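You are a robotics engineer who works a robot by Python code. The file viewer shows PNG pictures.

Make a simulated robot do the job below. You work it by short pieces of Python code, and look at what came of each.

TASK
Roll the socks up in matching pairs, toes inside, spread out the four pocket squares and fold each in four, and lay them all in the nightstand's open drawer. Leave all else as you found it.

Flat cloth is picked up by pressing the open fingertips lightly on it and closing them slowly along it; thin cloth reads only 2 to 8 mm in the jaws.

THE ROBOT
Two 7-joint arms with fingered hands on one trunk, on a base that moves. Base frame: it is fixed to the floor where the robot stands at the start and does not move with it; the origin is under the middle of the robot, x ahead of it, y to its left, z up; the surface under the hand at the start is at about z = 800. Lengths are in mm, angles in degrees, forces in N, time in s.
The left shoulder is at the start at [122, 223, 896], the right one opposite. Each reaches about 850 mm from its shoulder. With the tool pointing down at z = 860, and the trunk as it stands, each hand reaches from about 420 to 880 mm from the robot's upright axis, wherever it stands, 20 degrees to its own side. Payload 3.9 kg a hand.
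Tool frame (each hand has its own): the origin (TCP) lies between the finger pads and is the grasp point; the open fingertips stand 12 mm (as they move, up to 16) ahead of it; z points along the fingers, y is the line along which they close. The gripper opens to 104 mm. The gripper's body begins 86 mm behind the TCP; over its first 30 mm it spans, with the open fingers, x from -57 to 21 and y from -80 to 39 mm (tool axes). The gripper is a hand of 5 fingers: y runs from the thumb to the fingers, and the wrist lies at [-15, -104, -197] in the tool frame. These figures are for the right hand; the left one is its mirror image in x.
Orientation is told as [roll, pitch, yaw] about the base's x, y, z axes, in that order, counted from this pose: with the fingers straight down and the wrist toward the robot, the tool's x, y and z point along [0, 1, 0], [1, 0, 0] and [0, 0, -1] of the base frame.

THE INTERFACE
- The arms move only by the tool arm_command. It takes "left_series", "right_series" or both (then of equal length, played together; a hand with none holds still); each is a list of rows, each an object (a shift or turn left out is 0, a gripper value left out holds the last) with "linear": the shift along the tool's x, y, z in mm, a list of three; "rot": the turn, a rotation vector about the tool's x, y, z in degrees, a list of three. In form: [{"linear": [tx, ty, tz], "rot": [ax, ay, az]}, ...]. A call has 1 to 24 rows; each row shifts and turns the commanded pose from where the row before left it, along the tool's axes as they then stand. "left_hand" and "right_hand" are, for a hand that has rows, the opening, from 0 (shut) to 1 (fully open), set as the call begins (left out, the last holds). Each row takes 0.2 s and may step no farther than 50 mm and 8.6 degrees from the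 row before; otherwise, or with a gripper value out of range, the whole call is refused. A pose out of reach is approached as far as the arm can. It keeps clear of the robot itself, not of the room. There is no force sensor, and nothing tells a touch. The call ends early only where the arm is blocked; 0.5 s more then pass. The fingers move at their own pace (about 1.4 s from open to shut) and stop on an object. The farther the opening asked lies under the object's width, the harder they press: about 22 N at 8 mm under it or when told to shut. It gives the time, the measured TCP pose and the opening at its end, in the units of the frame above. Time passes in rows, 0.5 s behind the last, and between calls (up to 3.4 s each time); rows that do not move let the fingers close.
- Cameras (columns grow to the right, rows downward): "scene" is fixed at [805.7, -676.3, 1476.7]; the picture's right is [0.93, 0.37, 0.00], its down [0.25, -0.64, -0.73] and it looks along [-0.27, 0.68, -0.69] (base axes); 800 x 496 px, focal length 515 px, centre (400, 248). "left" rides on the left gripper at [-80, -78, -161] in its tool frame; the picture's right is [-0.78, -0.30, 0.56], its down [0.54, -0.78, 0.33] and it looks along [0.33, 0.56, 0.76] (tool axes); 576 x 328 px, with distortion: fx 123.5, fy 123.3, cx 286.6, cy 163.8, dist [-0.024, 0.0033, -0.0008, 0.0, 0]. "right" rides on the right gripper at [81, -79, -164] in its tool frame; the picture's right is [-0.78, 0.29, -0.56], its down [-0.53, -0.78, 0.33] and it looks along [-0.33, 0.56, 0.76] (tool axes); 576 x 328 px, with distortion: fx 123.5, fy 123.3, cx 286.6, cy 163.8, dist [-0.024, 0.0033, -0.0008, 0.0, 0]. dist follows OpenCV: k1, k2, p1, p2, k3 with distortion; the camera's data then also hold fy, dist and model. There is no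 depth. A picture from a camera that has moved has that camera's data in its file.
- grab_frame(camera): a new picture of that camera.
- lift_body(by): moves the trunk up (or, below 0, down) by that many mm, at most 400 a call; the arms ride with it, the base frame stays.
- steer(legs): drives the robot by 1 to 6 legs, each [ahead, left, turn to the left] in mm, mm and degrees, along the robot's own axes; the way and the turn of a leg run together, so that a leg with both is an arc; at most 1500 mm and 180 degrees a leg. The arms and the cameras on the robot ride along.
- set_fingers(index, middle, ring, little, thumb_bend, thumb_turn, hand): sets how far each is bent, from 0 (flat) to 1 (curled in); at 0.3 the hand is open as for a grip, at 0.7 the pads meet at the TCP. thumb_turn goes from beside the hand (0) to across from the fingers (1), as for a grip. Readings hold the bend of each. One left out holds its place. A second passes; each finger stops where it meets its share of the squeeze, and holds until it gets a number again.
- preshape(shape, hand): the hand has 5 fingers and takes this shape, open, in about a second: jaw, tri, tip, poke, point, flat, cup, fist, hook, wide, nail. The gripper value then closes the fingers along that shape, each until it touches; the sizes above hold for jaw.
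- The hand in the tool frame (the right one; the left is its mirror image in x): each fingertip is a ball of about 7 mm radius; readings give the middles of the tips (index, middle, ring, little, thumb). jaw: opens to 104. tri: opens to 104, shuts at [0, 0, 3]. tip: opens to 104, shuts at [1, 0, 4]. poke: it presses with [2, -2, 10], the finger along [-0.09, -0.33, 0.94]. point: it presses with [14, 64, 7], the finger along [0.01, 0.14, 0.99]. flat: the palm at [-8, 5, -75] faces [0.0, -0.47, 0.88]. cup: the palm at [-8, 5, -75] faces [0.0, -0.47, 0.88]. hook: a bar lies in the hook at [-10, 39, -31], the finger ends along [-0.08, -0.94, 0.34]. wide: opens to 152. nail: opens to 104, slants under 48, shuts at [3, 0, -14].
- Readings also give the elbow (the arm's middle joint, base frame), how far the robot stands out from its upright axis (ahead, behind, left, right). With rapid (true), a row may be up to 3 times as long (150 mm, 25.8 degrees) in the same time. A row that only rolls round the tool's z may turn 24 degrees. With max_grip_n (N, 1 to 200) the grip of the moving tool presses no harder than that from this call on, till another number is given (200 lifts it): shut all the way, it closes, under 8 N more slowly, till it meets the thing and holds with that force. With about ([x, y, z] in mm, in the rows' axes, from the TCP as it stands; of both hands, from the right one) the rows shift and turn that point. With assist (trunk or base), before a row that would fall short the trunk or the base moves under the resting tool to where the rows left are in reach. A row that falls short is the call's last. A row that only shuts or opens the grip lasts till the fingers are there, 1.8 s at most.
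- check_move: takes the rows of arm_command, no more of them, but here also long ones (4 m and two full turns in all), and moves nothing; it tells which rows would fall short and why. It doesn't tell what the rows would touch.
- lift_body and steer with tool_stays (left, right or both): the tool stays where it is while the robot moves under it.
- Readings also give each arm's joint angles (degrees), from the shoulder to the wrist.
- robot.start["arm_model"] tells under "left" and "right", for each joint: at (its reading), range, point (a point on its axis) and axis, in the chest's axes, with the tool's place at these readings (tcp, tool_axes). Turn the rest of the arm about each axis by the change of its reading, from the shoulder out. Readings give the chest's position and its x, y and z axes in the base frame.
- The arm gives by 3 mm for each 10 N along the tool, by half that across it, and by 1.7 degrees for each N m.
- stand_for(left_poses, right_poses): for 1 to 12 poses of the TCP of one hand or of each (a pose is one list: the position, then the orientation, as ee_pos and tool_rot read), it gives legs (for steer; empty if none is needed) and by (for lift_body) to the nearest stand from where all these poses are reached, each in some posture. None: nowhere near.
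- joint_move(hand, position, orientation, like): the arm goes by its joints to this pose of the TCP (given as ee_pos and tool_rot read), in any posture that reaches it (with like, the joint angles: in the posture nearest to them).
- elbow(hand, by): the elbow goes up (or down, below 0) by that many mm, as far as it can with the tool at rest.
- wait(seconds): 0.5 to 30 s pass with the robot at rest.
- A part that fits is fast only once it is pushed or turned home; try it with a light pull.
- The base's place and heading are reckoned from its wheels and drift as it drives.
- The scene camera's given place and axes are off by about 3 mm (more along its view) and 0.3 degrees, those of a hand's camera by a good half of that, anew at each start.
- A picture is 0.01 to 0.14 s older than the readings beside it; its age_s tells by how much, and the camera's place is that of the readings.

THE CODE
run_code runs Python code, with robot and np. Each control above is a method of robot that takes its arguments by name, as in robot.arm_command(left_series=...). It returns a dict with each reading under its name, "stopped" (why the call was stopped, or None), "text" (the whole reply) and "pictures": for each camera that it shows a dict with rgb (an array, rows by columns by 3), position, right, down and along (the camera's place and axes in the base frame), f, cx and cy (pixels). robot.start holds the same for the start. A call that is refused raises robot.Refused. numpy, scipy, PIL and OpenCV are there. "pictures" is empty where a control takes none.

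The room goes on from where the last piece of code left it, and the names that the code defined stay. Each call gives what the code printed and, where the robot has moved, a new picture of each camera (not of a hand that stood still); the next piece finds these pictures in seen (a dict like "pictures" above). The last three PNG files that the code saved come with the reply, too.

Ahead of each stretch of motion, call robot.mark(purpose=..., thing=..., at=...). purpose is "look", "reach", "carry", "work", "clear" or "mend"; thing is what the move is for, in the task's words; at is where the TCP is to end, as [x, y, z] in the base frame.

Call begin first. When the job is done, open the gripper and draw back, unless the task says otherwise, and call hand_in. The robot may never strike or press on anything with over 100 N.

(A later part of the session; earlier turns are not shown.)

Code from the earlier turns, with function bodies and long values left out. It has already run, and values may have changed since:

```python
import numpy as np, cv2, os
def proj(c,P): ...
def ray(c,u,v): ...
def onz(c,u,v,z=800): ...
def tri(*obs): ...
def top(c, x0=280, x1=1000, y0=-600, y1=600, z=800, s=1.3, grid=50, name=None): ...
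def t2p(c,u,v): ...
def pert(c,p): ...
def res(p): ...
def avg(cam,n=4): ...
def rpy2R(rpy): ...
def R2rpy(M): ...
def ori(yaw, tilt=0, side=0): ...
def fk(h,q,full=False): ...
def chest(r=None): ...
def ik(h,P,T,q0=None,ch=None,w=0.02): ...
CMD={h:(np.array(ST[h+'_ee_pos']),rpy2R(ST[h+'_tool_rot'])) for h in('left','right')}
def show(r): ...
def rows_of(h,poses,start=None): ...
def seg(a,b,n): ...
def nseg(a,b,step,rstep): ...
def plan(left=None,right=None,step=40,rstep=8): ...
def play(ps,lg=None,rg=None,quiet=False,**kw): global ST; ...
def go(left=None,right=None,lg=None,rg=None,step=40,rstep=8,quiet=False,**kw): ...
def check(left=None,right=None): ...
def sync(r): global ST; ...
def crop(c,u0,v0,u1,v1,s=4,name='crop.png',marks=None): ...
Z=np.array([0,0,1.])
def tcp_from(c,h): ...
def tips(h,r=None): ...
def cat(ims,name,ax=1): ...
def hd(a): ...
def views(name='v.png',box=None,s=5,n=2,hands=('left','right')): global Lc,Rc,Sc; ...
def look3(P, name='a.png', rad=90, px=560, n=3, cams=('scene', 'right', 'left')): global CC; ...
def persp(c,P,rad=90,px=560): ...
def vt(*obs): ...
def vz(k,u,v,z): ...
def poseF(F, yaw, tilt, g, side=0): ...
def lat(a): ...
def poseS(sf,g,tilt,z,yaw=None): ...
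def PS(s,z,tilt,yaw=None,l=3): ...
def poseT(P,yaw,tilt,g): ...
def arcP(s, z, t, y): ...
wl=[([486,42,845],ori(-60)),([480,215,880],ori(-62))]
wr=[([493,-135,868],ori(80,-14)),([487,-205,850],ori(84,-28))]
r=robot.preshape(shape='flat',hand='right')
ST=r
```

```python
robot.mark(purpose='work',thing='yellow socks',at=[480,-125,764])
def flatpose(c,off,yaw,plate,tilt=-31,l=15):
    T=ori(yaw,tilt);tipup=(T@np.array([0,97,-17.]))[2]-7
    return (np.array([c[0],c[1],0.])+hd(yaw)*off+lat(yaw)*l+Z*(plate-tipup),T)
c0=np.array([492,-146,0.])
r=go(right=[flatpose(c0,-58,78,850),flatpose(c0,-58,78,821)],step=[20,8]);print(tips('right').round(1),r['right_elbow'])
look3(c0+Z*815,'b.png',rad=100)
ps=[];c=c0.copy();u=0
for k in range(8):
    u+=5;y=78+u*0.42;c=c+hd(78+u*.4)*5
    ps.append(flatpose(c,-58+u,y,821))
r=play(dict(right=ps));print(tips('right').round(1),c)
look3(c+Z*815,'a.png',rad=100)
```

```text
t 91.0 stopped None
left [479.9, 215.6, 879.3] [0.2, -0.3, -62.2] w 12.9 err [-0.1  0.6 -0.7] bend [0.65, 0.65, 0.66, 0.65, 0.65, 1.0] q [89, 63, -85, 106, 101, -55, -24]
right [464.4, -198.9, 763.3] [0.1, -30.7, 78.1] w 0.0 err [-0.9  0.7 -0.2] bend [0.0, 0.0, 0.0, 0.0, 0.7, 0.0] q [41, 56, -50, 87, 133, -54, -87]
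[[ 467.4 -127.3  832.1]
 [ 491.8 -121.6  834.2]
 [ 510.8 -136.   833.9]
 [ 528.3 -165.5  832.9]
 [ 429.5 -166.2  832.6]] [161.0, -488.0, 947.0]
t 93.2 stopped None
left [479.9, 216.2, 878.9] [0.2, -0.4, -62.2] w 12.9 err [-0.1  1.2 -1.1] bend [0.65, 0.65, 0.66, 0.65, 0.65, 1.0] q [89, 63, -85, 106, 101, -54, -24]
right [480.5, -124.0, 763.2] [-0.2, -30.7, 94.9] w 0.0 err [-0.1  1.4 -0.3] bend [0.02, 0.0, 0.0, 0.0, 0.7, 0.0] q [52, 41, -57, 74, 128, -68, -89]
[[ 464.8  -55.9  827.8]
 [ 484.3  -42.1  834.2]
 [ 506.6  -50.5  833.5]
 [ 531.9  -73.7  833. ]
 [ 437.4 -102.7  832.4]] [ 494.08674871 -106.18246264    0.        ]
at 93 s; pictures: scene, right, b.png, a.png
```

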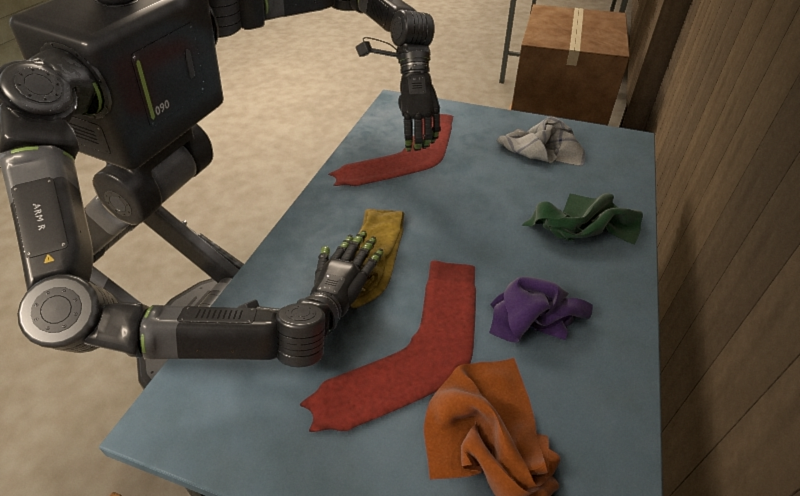

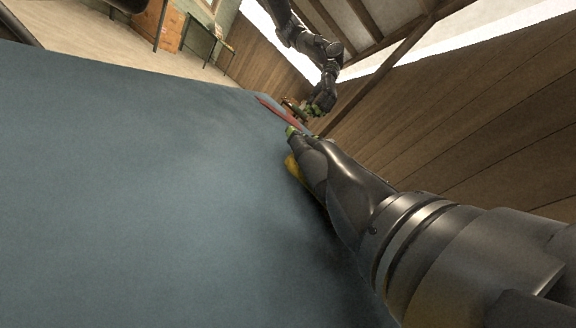

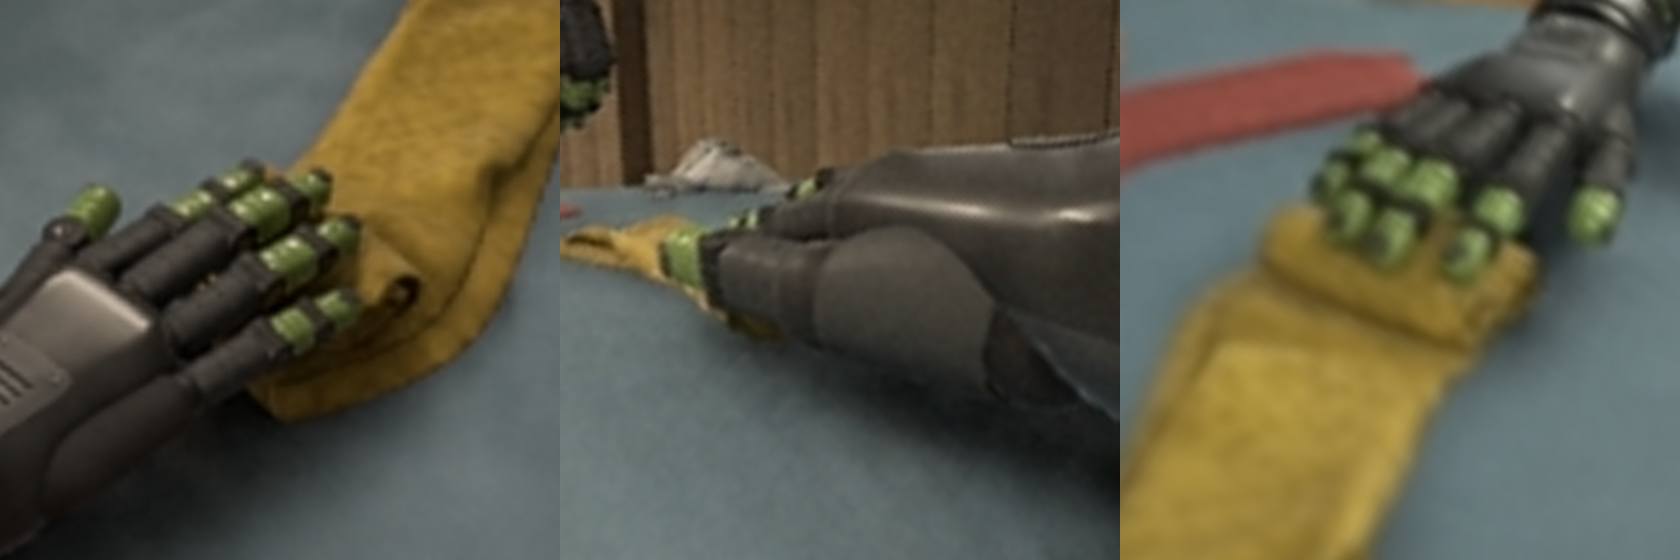

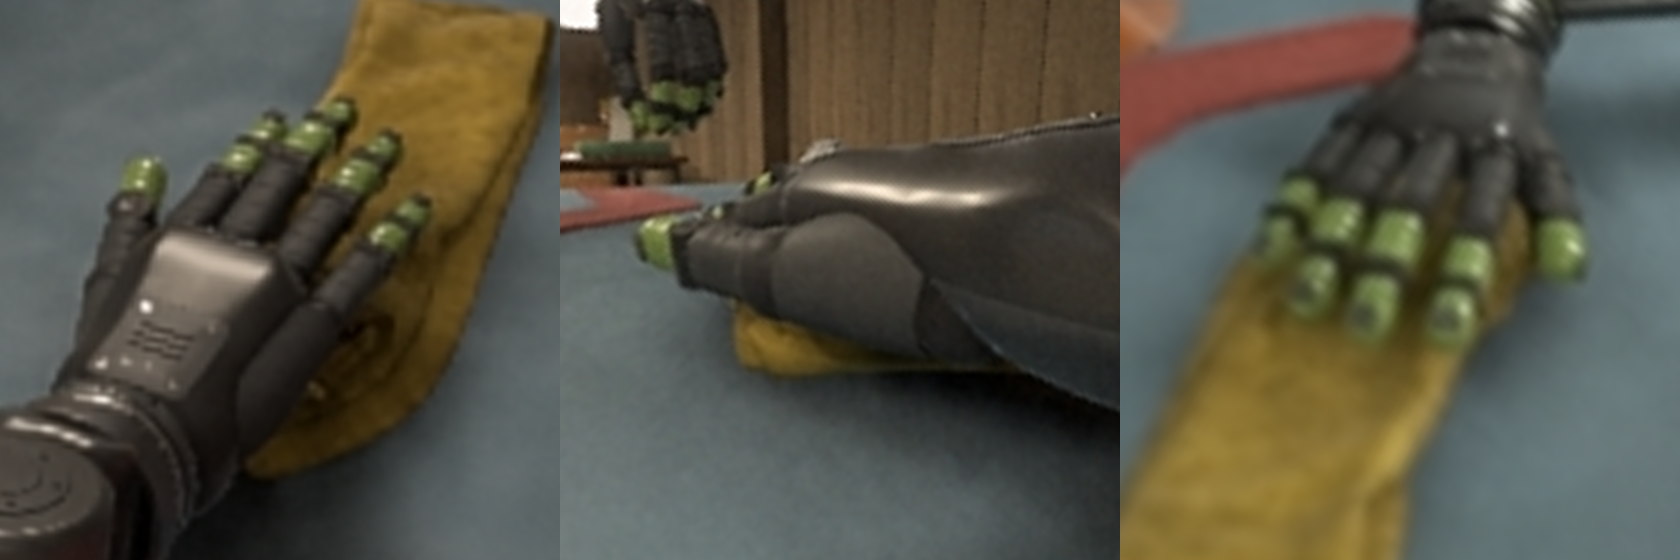

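```python
print('J outer',vz('scene',255,475,803),'J inner',vz('right',745,368,803))
print(ST['right_fingertips'])
look3([505,-145,815],'a.png',rad=75,px=800,n=6,cams=('scene','right'))
```

```text
J outer [ 525.5 -181.1  803. ] J inner [ 448.6 -141.7  803. ]
[[9.8, 92.5, -20.2], [-10.8, 106.1, -19.5], [-32.4, 97.0, -24.1], [-55.6, 75.0, -36.5], [41.0, 56.7, -46.9]]
at 93 s; pictures: a.png
```

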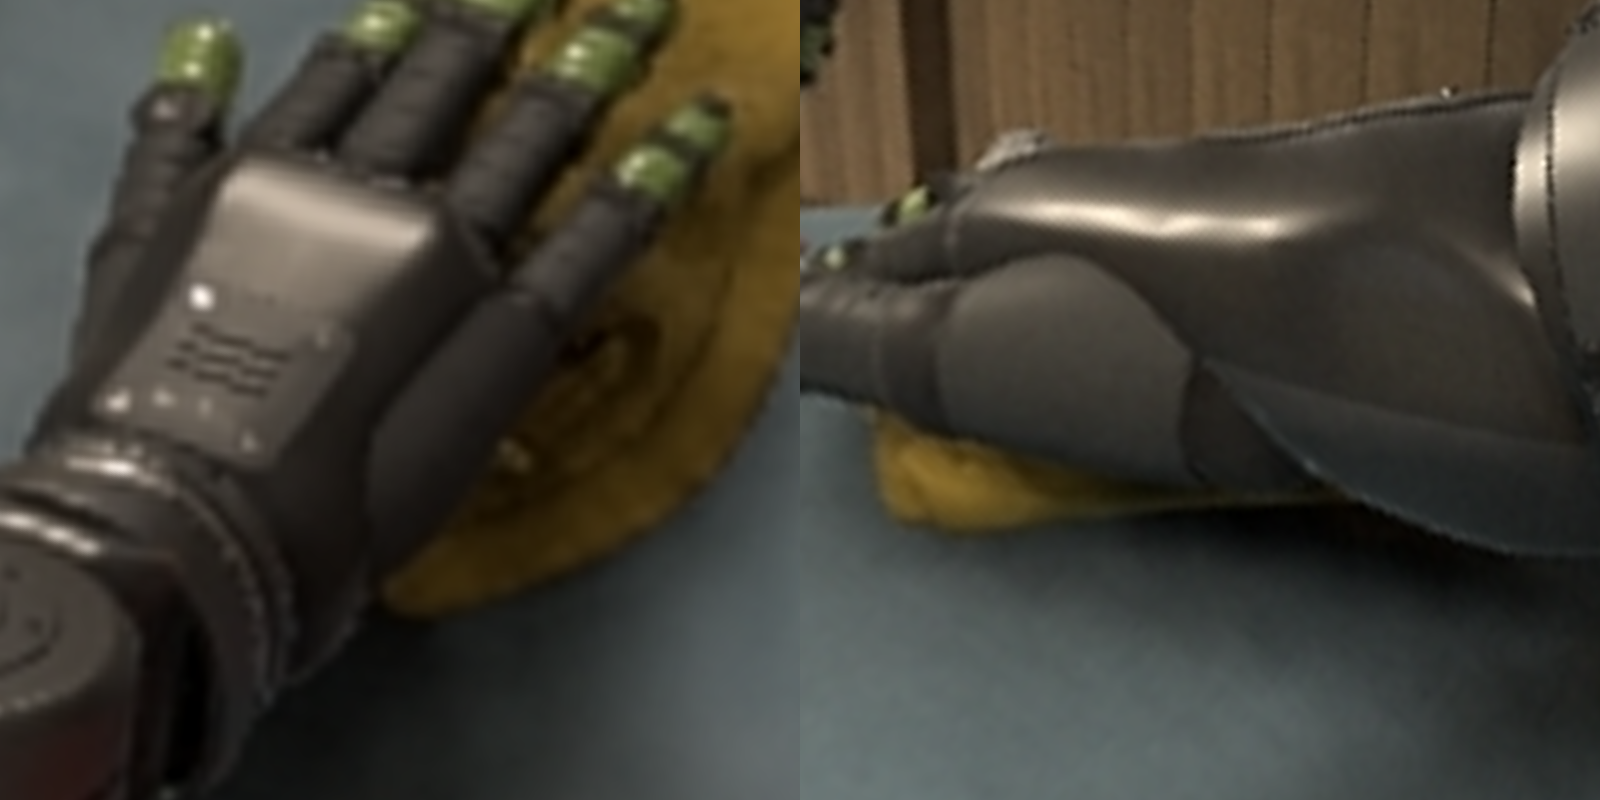

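```python
P,T=CMD['right']
for (u,v) in[(880,405),(1050,455),(1190,485),(1350,500),(1450,540),(1530,553)]:
    o,d=ray(*vt(('right',u,v)))
    ot=T.T@(o-P);dt=T.T@d
    print((u,v),[ ((o+d*(x-ot[0])/dt[0])-P*[1,1,0]).round(0)[1:].tolist() for x in(35,20,0,-20)])
print(ST['right_elbow'])
```

```text
(880, 405) [[-18.0, 823.0], [25.0, 811.0], [83.0, 794.0], [142.0, 778.0]]
(1050, 455) [[-69.0, 829.0], [-41.0, 819.0], [-4.0, 804.0], [32.0, 790.0]]
(1190, 485) [[-93.0, 833.0], [-73.0, 824.0], [-46.0, 811.0], [-20.0, 799.0]]
(1350, 500) [[-111.0, 837.0], [-97.0, 829.0], [-78.0, 819.0], [-60.0, 808.0]]
(1450, 540) [[-119.0, 837.0], [-108.0, 829.0], [-93.0, 819.0], [-78.0, 808.0]]
(1530, 553) [[-125.0, 838.0], [-116.0, 831.0], [-103.0, 821.0], [-90.0, 810.0]]
[233.0, -427.0, 930.0]
at 93 s; pictures: none, as the robot has not moved
```

```python
P,T=CMD['right'];P=P-Z*9
ps=seg(CMD['right'],(P,T),2)+seg((P,T),(P+hd(95)*50,ori(102,-31)),6)
r=play(dict(right=ps));print(tips('right').round(1),r['right_elbow'])
look3([500,-110,815],'a.png',rad=100)
```

```text
t 95.3 stopped None
left [479.7, 216.2, 879.1] [0.2, -0.4, -62.2] w 12.9 err [-0.3  1.2 -0.9] bend [0.65, 0.65, 0.66, 0.65, 0.65, 1.0] q [89, 63, -85, 106, 101, -54, -24]
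right [476.3, -74.6, 754.0] [0.2, -30.9, 101.9] w 0.0 err [ 0.   1.  -0.5] bend [0.01, 0.0, 0.0, 0.0, 0.32, 0.0] q [54, 33, -59, 69, 125, -72, -90]
[[451.9  -9.2 819.9]
 [470.2   6.9 825.2]
 [493.5   1.5 824.4]
 [521.4 -18.4 823.7]
 [431.4 -59.2 823.2]] [259.0, -387.0, 920.0]
at 95 s; pictures: scene, right, a.png
```

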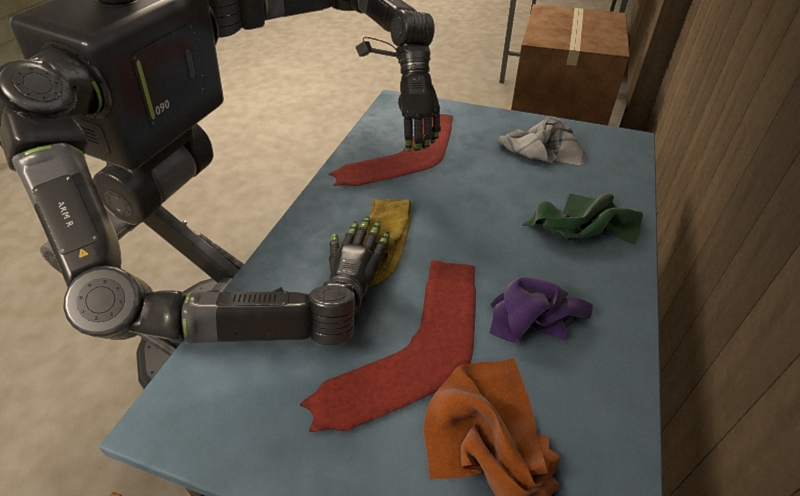

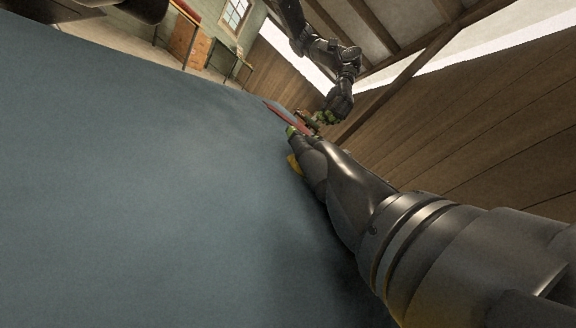

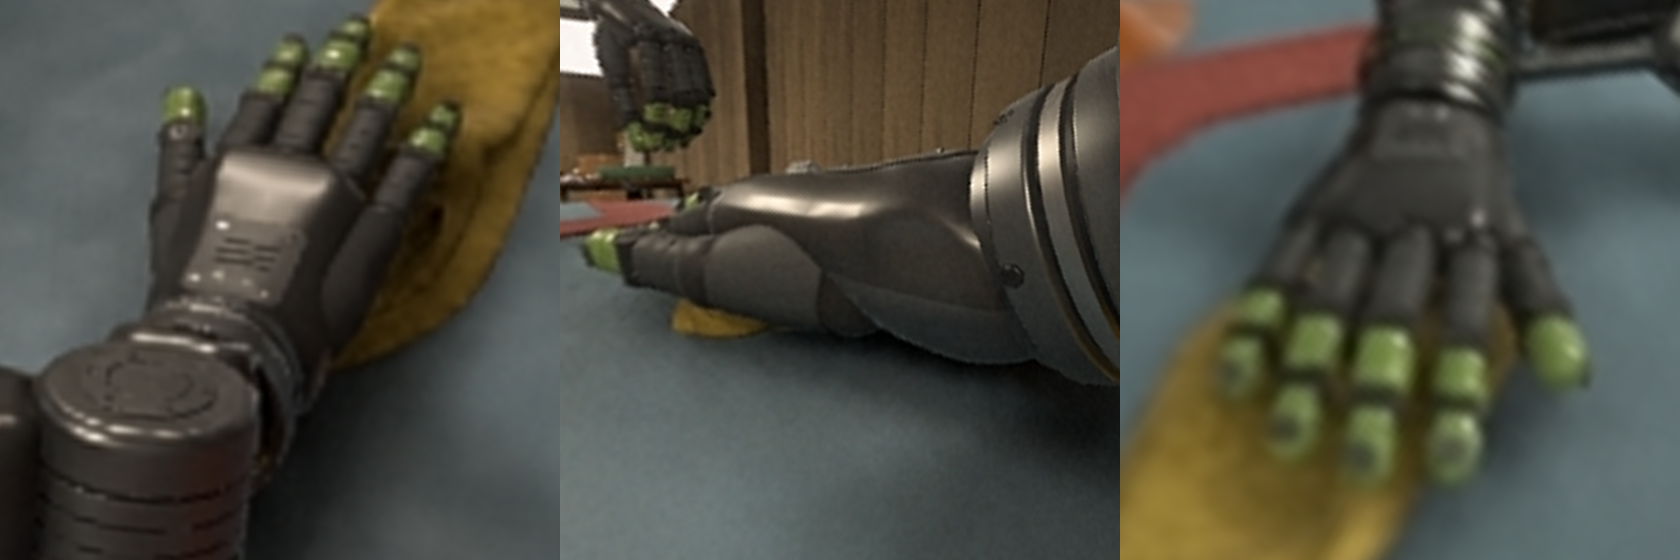

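```python
robot.mark(purpose='reach',thing='yellow socks',at=[495,-120,818])
P,T=CMD['right']
r=go(right=[(P+Z*30,T),([495,-130,880],ori(92,-12))],step=[12,30])
r=robot.preshape(shape='jaw',hand='right');ST=r;show(r)
look3([500,-90,815],'a.png',rad=100)
cat([top(CC[k],400,600,-200,130,815,2.4) for k in('scene','right')],'top.png')
```

```text
t 97.3 stopped None
left [479.7, 216.1, 878.9] [0.2, -0.4, -62.2] w 12.9 err [-0.3  1.1 -1.1] bend [0.65, 0.65, 0.66, 0.65, 0.65, 1.0] q [89, 63, -85, 106, 101, -54, -24]
right [494.3, -128.5, 878.9] [0.2, -11.7, 91.8] w 0.0 err [-0.7  1.5 -1.1] bend [0.01, 0.0, 0.0, 0.0, 0.7, 0.0] q [73, 45, -64, 89, 114, -70, -58]
t 98.2 stopped None
left [479.7, 216.0, 879.2] [0.2, -0.4, -62.2] w 12.9 err [-0.3  1.  -0.8] bend [0.65, 0.65, 0.66, 0.65, 0.65, 1.0] q [89, 63, -85, 106, 101, -54, -24]
right [494.4, -128.5, 879.2] [0.2, -11.8, 91.9] w 97.7 err [-0.6  1.5 -0.8] bend [0.29, 0.29, 0.27, 0.26, 0.32, 0.9] q [73, 45, -64, 89, 114, -70, -58]
at 98 s; pictures: scene, right, a.png, top.png
```

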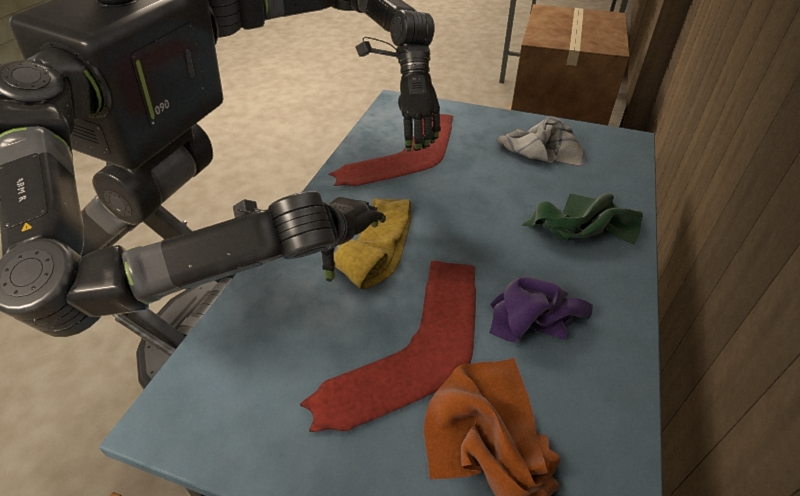

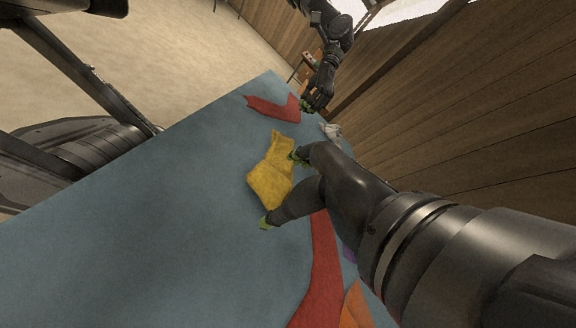

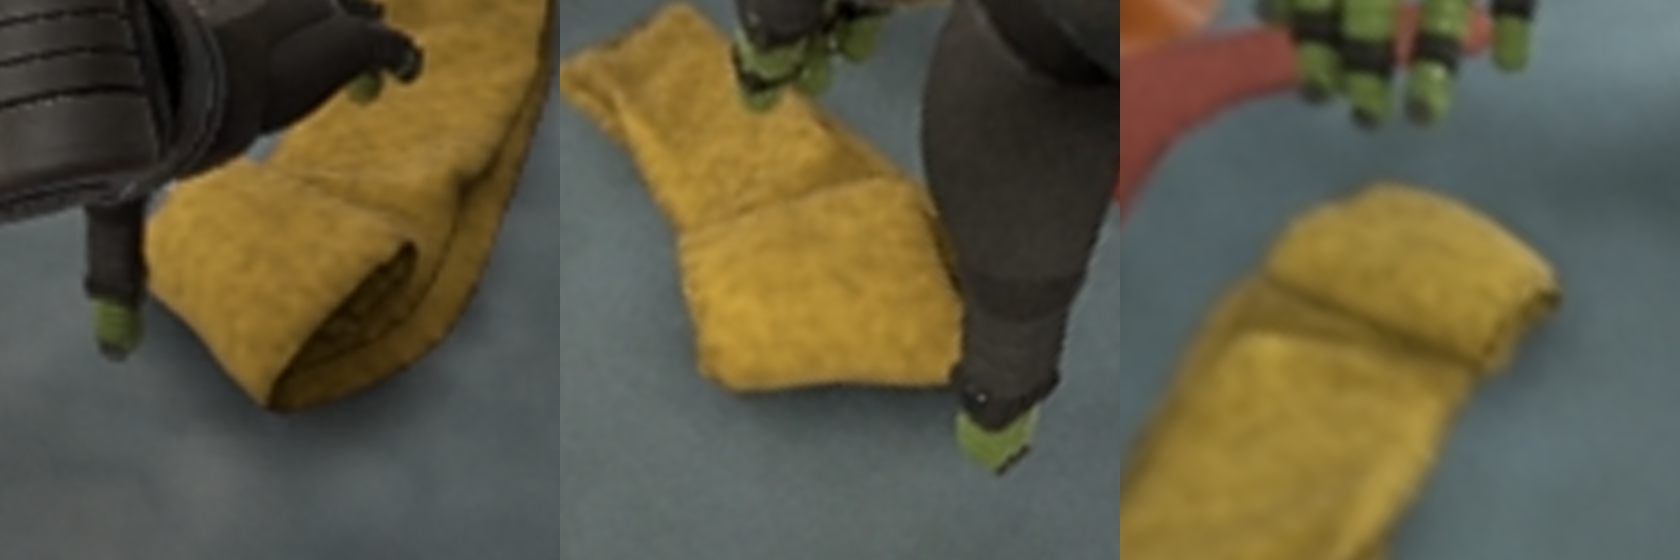

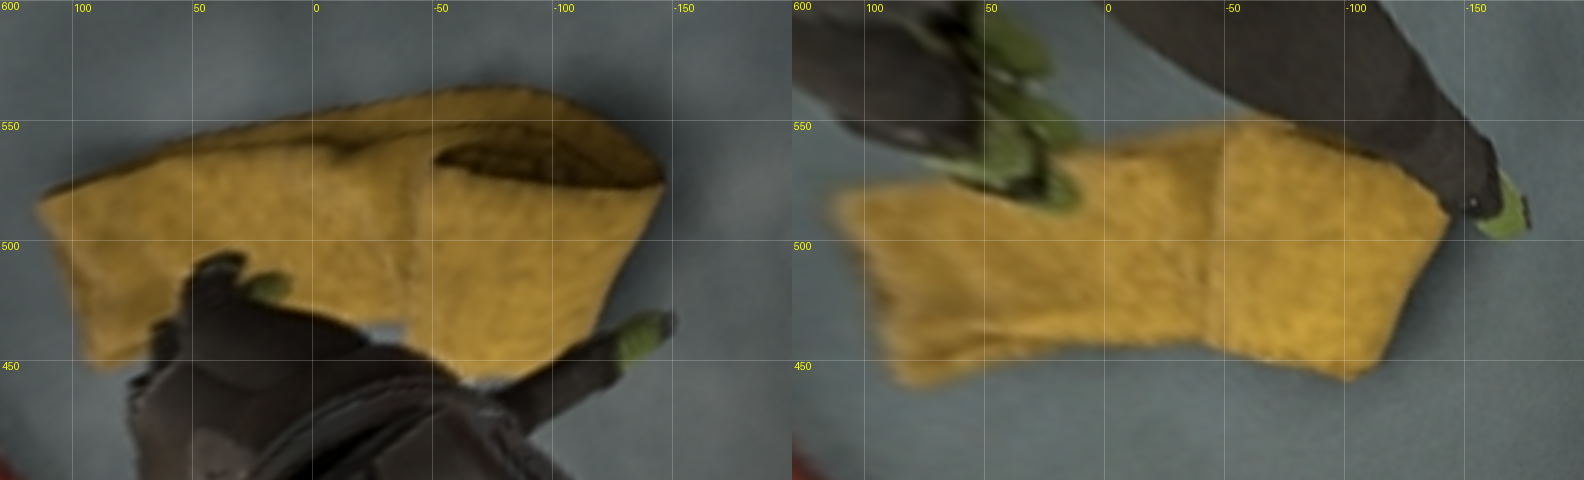

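```python
robot.mark(purpose='work',thing='yellow socks',at=[490,-120,818])
O=np.array([487,-128,0.]);yw=79
PIN=np.array([488,84,0.])
Fa=O+hd(yw)*97+lat(yw)*2
wl=[(PIN+[0,14,852],ori(-60)),(PIN+Z*828,ori(-60)),(PIN+Z*813.6,ori(-60))]
wr=[poseF(Fa+Z*862,yw,-6,.93),poseF(Fa+Z*835,yw,-4.5,.93),poseF(Fa+Z*815,yw,-4.5,.93)]
r=go(left=wl,right=wr,lg=0.12,rg=.93,step=[28,11,7],rstep=6);print(tips('right').round(1))
def poseS(sf,g,tilt,z,yaw=None): 
    y=yw if yaw is None else yaw
    return poseF(O+hd(yw)*sf+lat(yw)*2+Z*z,y,tilt,g)
r=play(dict(right=seg(CMD['right'],poseS(64,.62,-6,815.5),4)),rg=.62,max_grip_n=7,quiet=True);print(tips('right').round(1))
r=play(dict(right=seg(CMD['right'],poseS(34,.33,-9,816),4)),rg=.33,max_grip_n=7);print(tips('right').round(1))
look3(O+hd(yw)*20+Z*820,'a.png',rad=80)
```

```text
t 101.1 stopped None
left [488.1, 84.4, 814.9] [0.2, -0.2, -60.2] w 13.2 err [0.1 0.4 1.3] bend [0.66, 0.66, 0.66, 0.65, 0.65, 1.0] q [85, 44, -91, 105, 79, -46, 1]
right [492.0, -86.6, 814.4] [-0.1, -4.5, 78.9] w 97.0 err [-0.9  0.8 -0.4] bend [0.33, 0.33, 0.33, 0.33, 0.33, 0.97] q [72, 42, -73, 96, 94, -56, -35]
[[ 496.5  -32.2  814.1]
 [ 513.5  -34.4  815.3]
 [ 530.7  -37.5  819. ]
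 [ 544.4  -42.8  836. ]
 [ 481.7 -140.8  806.5]]
[[ 490.2  -66.7  814.8]
 [ 506.   -69.6  815.4]
 [ 521.8  -75.9  820.1]
 [ 537.7  -79.2  830.6]
 [ 483.5 -135.3  810.3]]
t 103.8 stopped None
left [488.2, 84.3, 815.1] [0.2, -0.2, -60.2] w 13.9 err [0.2 0.3 1.5] bend [0.65, 0.65, 0.66, 0.65, 0.64, 1.0] q [85, 44, -91, 105, 79, -46, 1]
right [486.0, -118.1, 815.8] [0.1, -8.8, 78.8] w 28.4 err [-0.8  0.7 -0.5] bend [0.6, 0.6, 0.62, 0.62, 0.6, 1.0] q [68, 48, -69, 97, 100, -54, -42]
[[ 484.6  -95.8  814.8]
 [ 500.9 -100.5  816.5]
 [ 515.5 -107.4  818.4]
 [ 531.7 -108.7  831.3]
 [ 482.1 -133.8  810.8]]
at 104 s; pictures: scene, right, left, a.png
```

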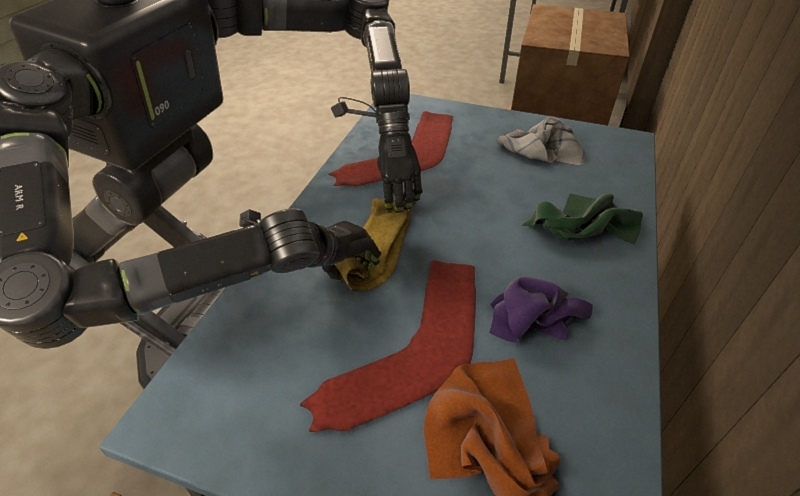

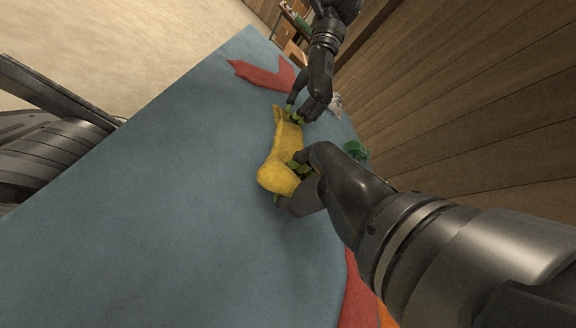

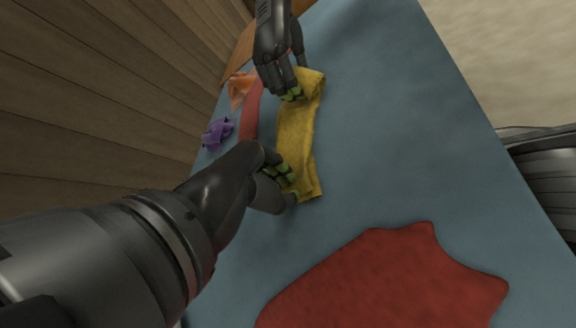

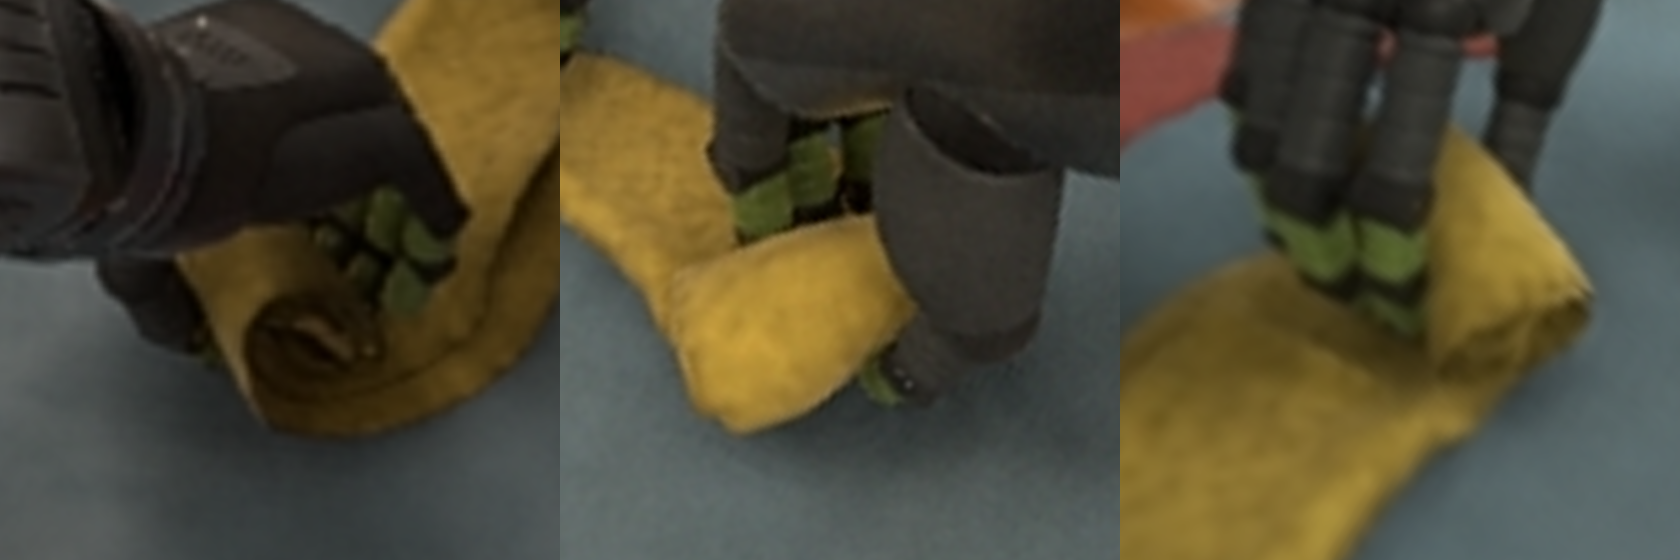

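```python
O=CMD['right'][0]*[1,1,0];yw=84
ps=[PS(s,z,t,y,0) for s,z,t,y in[(-1,819,-11,79),(-2,823,-13,79),(-2,826,-13,79),(-2,828,-10,79),(0,831,-3,80),(3,834,5,81),(8,837,13,83),(15,839,21,85),(23,839,29,87),(32,837,36,89),(41,834,42,91),(47,832,45,92)]]
r=play(dict(right=ps),rg=0,max_grip_n=7);print(tips('right').round(1))
look3(O+hd(yw)*30+Z*820,'a.png',rad=80)
```

```text
t 107.1 stopped None
left [488.0, 84.7, 815.0] [0.1, -0.3, -60.3] w 14.2 err [0.  0.7 1.4] bend [0.65, 0.65, 0.66, 0.65, 0.64, 1.0] q [85, 44, -91, 105, 79, -46, 2]
right [490.7, -70.3, 831.3] [-0.3, 45.4, 91.6] w 13.5 err [-1.   1.8 -0.7] bend [0.66, 0.67, 0.69, 0.69, 0.65, 1.0] q [91, 12, -93, 79, 82, -93, -25]
[[484.4 -63.4 820.3]
 [501.2 -64.  820.8]
 [516.4 -63.7 825.6]
 [533.2 -52.8 831.8]
 [490.4 -79.  836.7]]
at 107 s; pictures: scene, right, a.png
```

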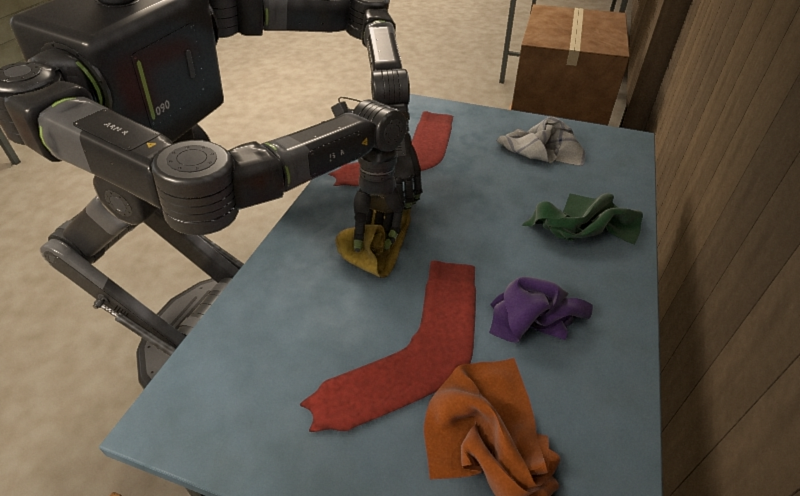

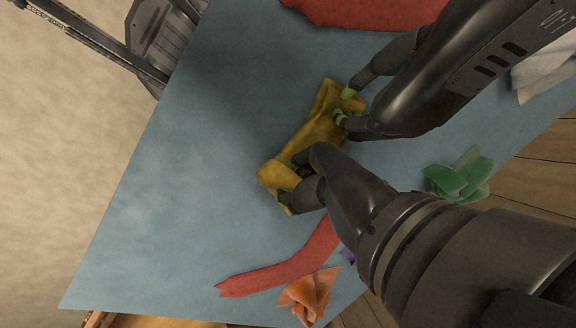

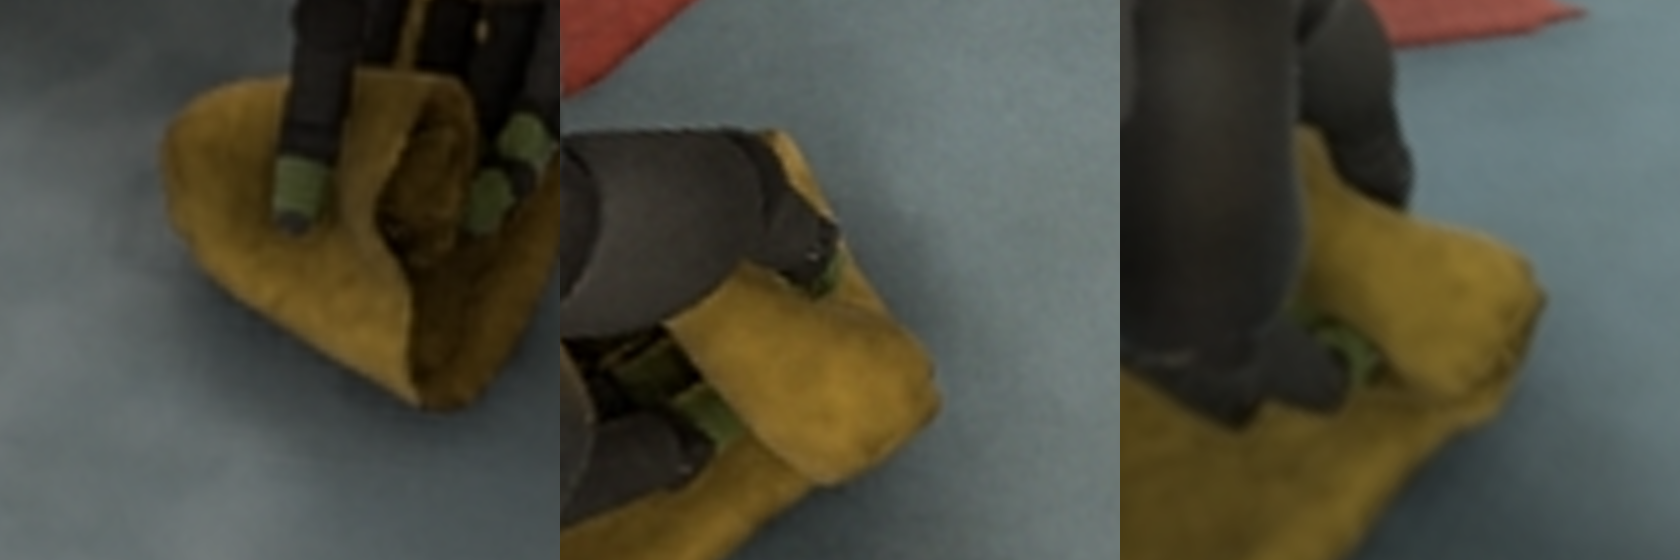

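```python
def release(yaw,stages):
    th0=tips('right')[4]*[1,1,0]
    for g,rows in stages:
        r=play(dict(right=[poseT(th0+hd(yaw)*s+Z*z,yaw,t,gg) for s,z,t,gg in rows]),rg=g,quiet=True)
    show(r);print(tips('right').round(1))
release(93,[(.2,[(2,843,38,.2),(4,841,30,.2),(5,839,24,.2)]),(.42,[(7,839,17,.36),(8,836,11,.42),(9,832,6,.42)])])
look3(O+hd(yw)*40+Z*820,'a.png',rad=80)
```

```text
t 109.3 stopped None
left [488.1, 84.4, 815.0] [0.2, -0.3, -60.2] w 13.9 err [0.1 0.4 1.4] bend [0.65, 0.65, 0.66, 0.65, 0.64, 1.0] q [85, 44, -91, 105, 79, -46, 1]
right [488.1, -39.5, 831.1] [0.0, 6.3, 92.7] w 43.6 err [-0.2  1.1 -0.8] bend [0.53, 0.53, 0.53, 0.53, 0.53, 1.0] q [79, 29, -76, 88, 94, -70, -38]
[[481.4 -11.9 824.3]
 [497.3 -10.7 823.5]
 [513.6  -9.1 827.8]
 [529.2  -5.6 839.5]
 [489.5 -70.2 830.7]]
at 110 s; pictures: scene, right, a.png
```

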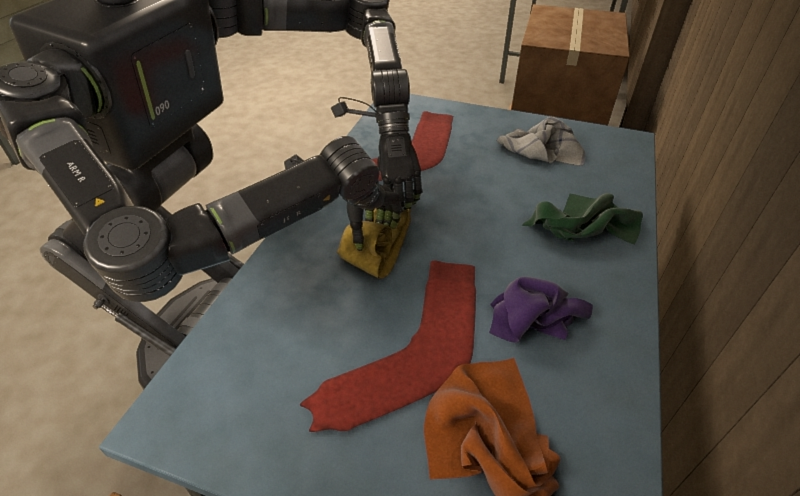

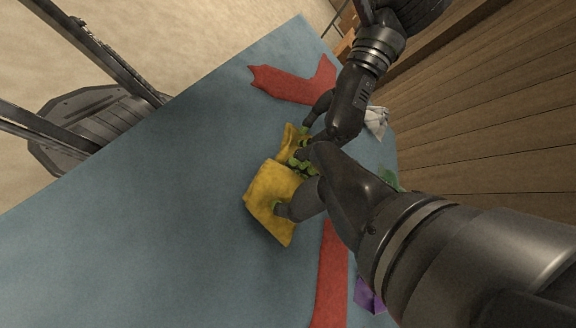

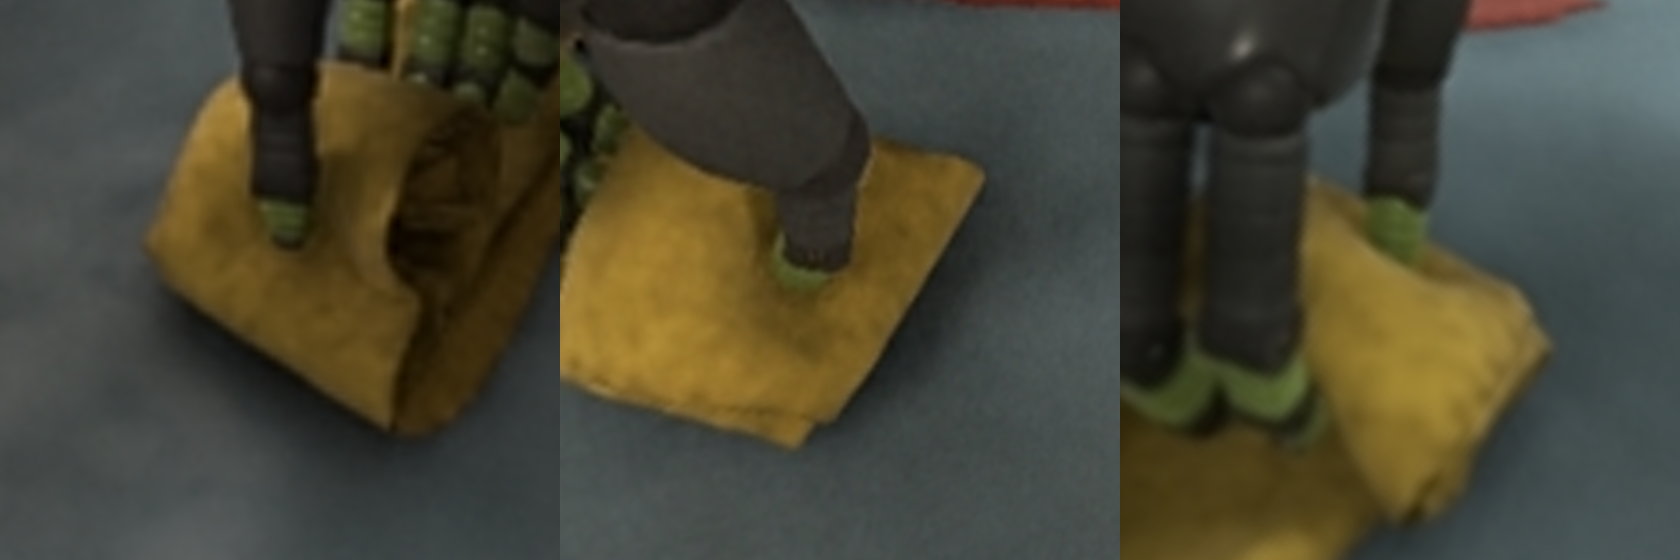

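```python
Fn=tips('right')[:2].mean(0)*[1,1,0]+lat(93)*2.5
r=play(dict(right=[poseF(Fn+hd(93)*3+Z*z,93,t,.42) for z,t in[(828,12),(833,17)]]),quiet=True)
r=play(dict(right=[poseF(Fn+hd(93)*3+Z*z,93,t,g) for z,t,g in[(837,15,.6),(837,13,.8),(834,11,.9),(830,10,.9)]]),rg=.9);print(tips('right').round(1))
look3(O+hd(yw)*45+Z*820,'a.png',rad=80)
cat([top(CC[k],400,600,-160,130,815,2.4) for k in('scene','right')],'top.png')
```

```text
t 111.8 stopped None
left [487.9, 84.4, 815.1] [0.2, -0.3, -60.3] w 13.5 err [-0.1  0.4  1.5] bend [0.65, 0.65, 0.66, 0.65, 0.64, 1.0] q [85, 44, -91, 105, 79, -46, 1]
right [489.0, -59.6, 842.3] [-0.2, 10.2, 92.8] w 94.7 err [-0.4  1.5 -1.3] bend [0.34, 0.34, 0.34, 0.37, 0.33, 0.98] q [81, 30, -76, 89, 93, -74, -37]
[[ 480.9   -7.9  828.7]
 [ 497.9   -7.1  829. ]
 [ 514.5   -4.5  833.5]
 [ 527.8   -6.8  848.6]
 [ 491.8 -114.   849.4]]
at 112 s; pictures: scene, right, a.png, top.png
```

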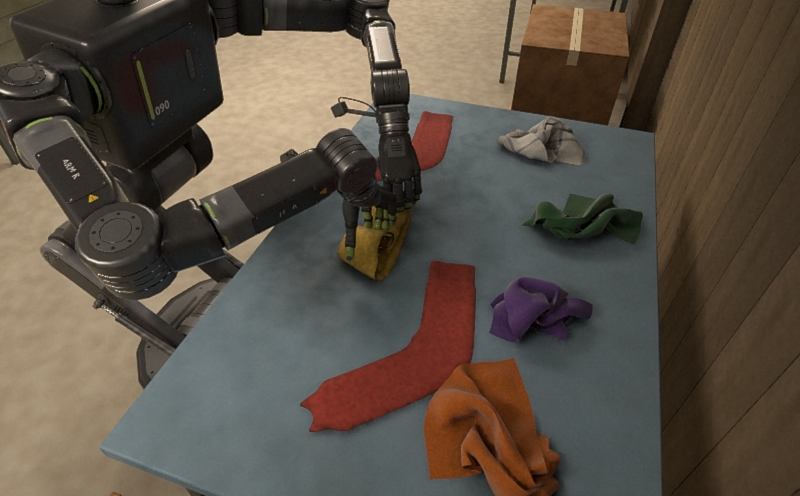

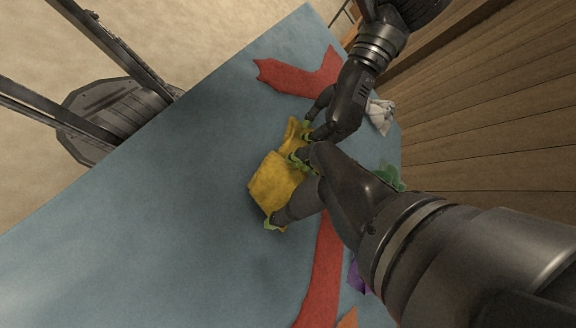

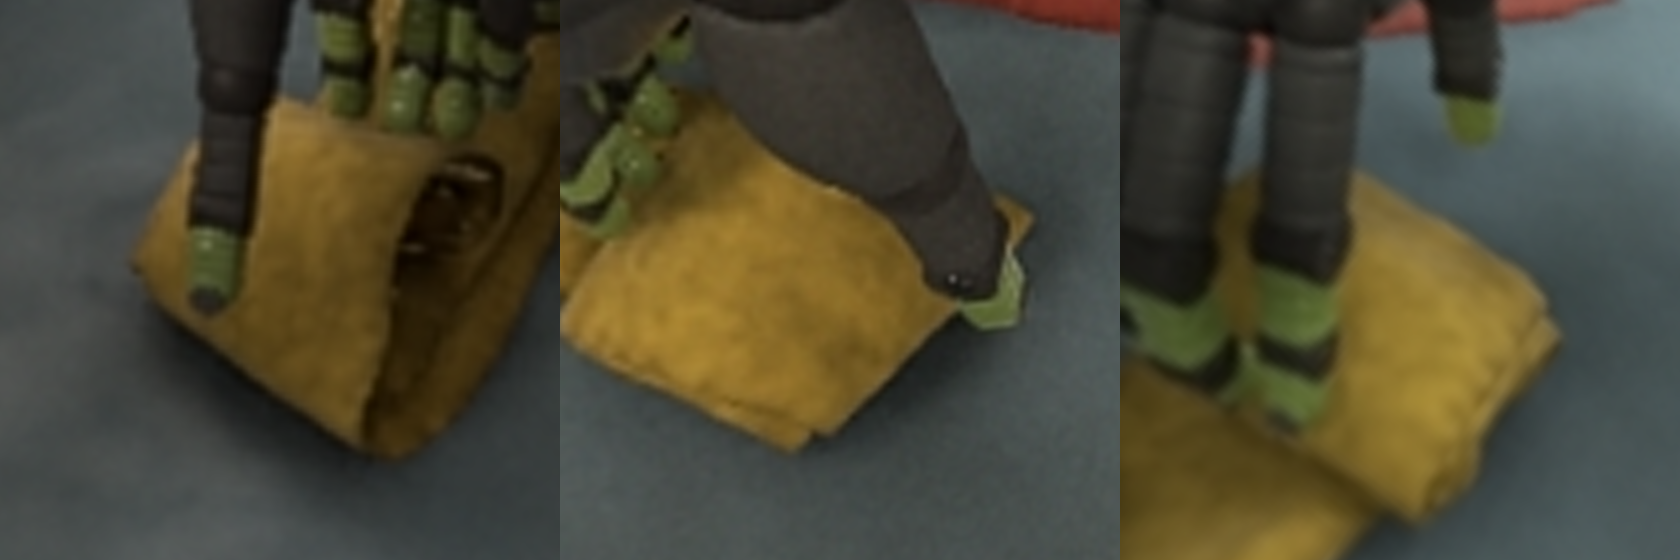

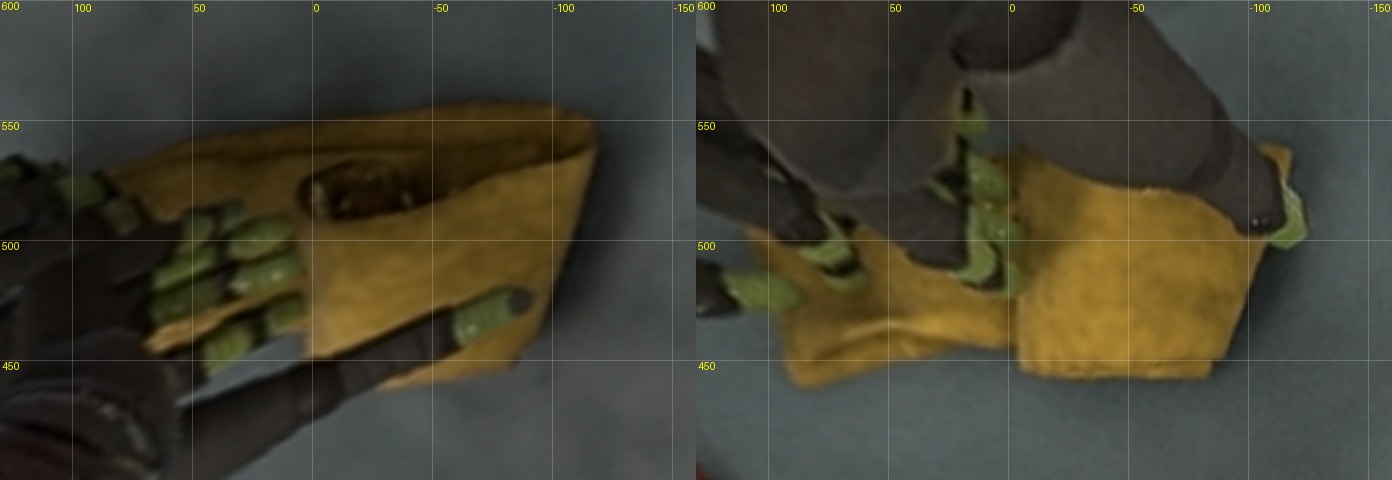

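```python
yw=88;O=np.array([491,-103,0.])
r=go(right=[poseS(112,1,3,826),poseS(111,1,-4,815.5)],rg=1.0,step=8,rstep=5,quiet=True);print(tips('right').round(1))
r=go(right=[poseS(78,1,-4,815.5)],step=9,quiet=True)
r=play(dict(right=seg(CMD['right'],poseS(42,.65,-6,815.5),4)),rg=.65,max_grip_n=7,quiet=True);print(tips('right').round(1))
r=play(dict(right=seg(CMD['right'],poseS(10,.35,-9,816),4)),rg=.35,max_grip_n=7);print(tips('right').round(1))
look3(O+hd(yw)*-10+Z*820,'a.png',rad=80)
```

```text
[[ 487.1    6.7  814.4]
 [ 504.1    8.5  814.4]
 [ 520.3    7.8  817.4]
 [ 535.5    3.8  837.4]
 [ 487.3 -110.3  808.3]]
[[ 483.9  -58.9  815.7]
 [ 500.2  -60.2  815.5]
 [ 517.7  -61.3  820.5]
 [ 531.6  -62.3  832.3]
 [ 487.1 -140.2  809. ]]
t 117.4 stopped None
left [488.0, 84.0, 814.9] [0.2, -0.2, -60.3] w 13.9 err [0.  0.  1.3] bend [0.65, 0.66, 0.66, 0.65, 0.64, 1.0] q [85, 44, -91, 105, 79, -46, 1]
right [488.1, -118.0, 815.3] [-0.2, -8.8, 88.0] w 30.4 err [-0.3  1.  -0.8] bend [0.61, 0.6, 0.62, 0.62, 0.57, 1.0] q [67, 45, -66, 92, 105, -62, -54]
[[ 483.   -98.7  814.7]
 [ 499.5  -98.8  814.9]
 [ 516.7 -102.3  817.5]
 [ 531.5 -102.   830.7]
 [ 485.9 -138.7  810.1]]
at 117 s; pictures: scene, right, a.png
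```

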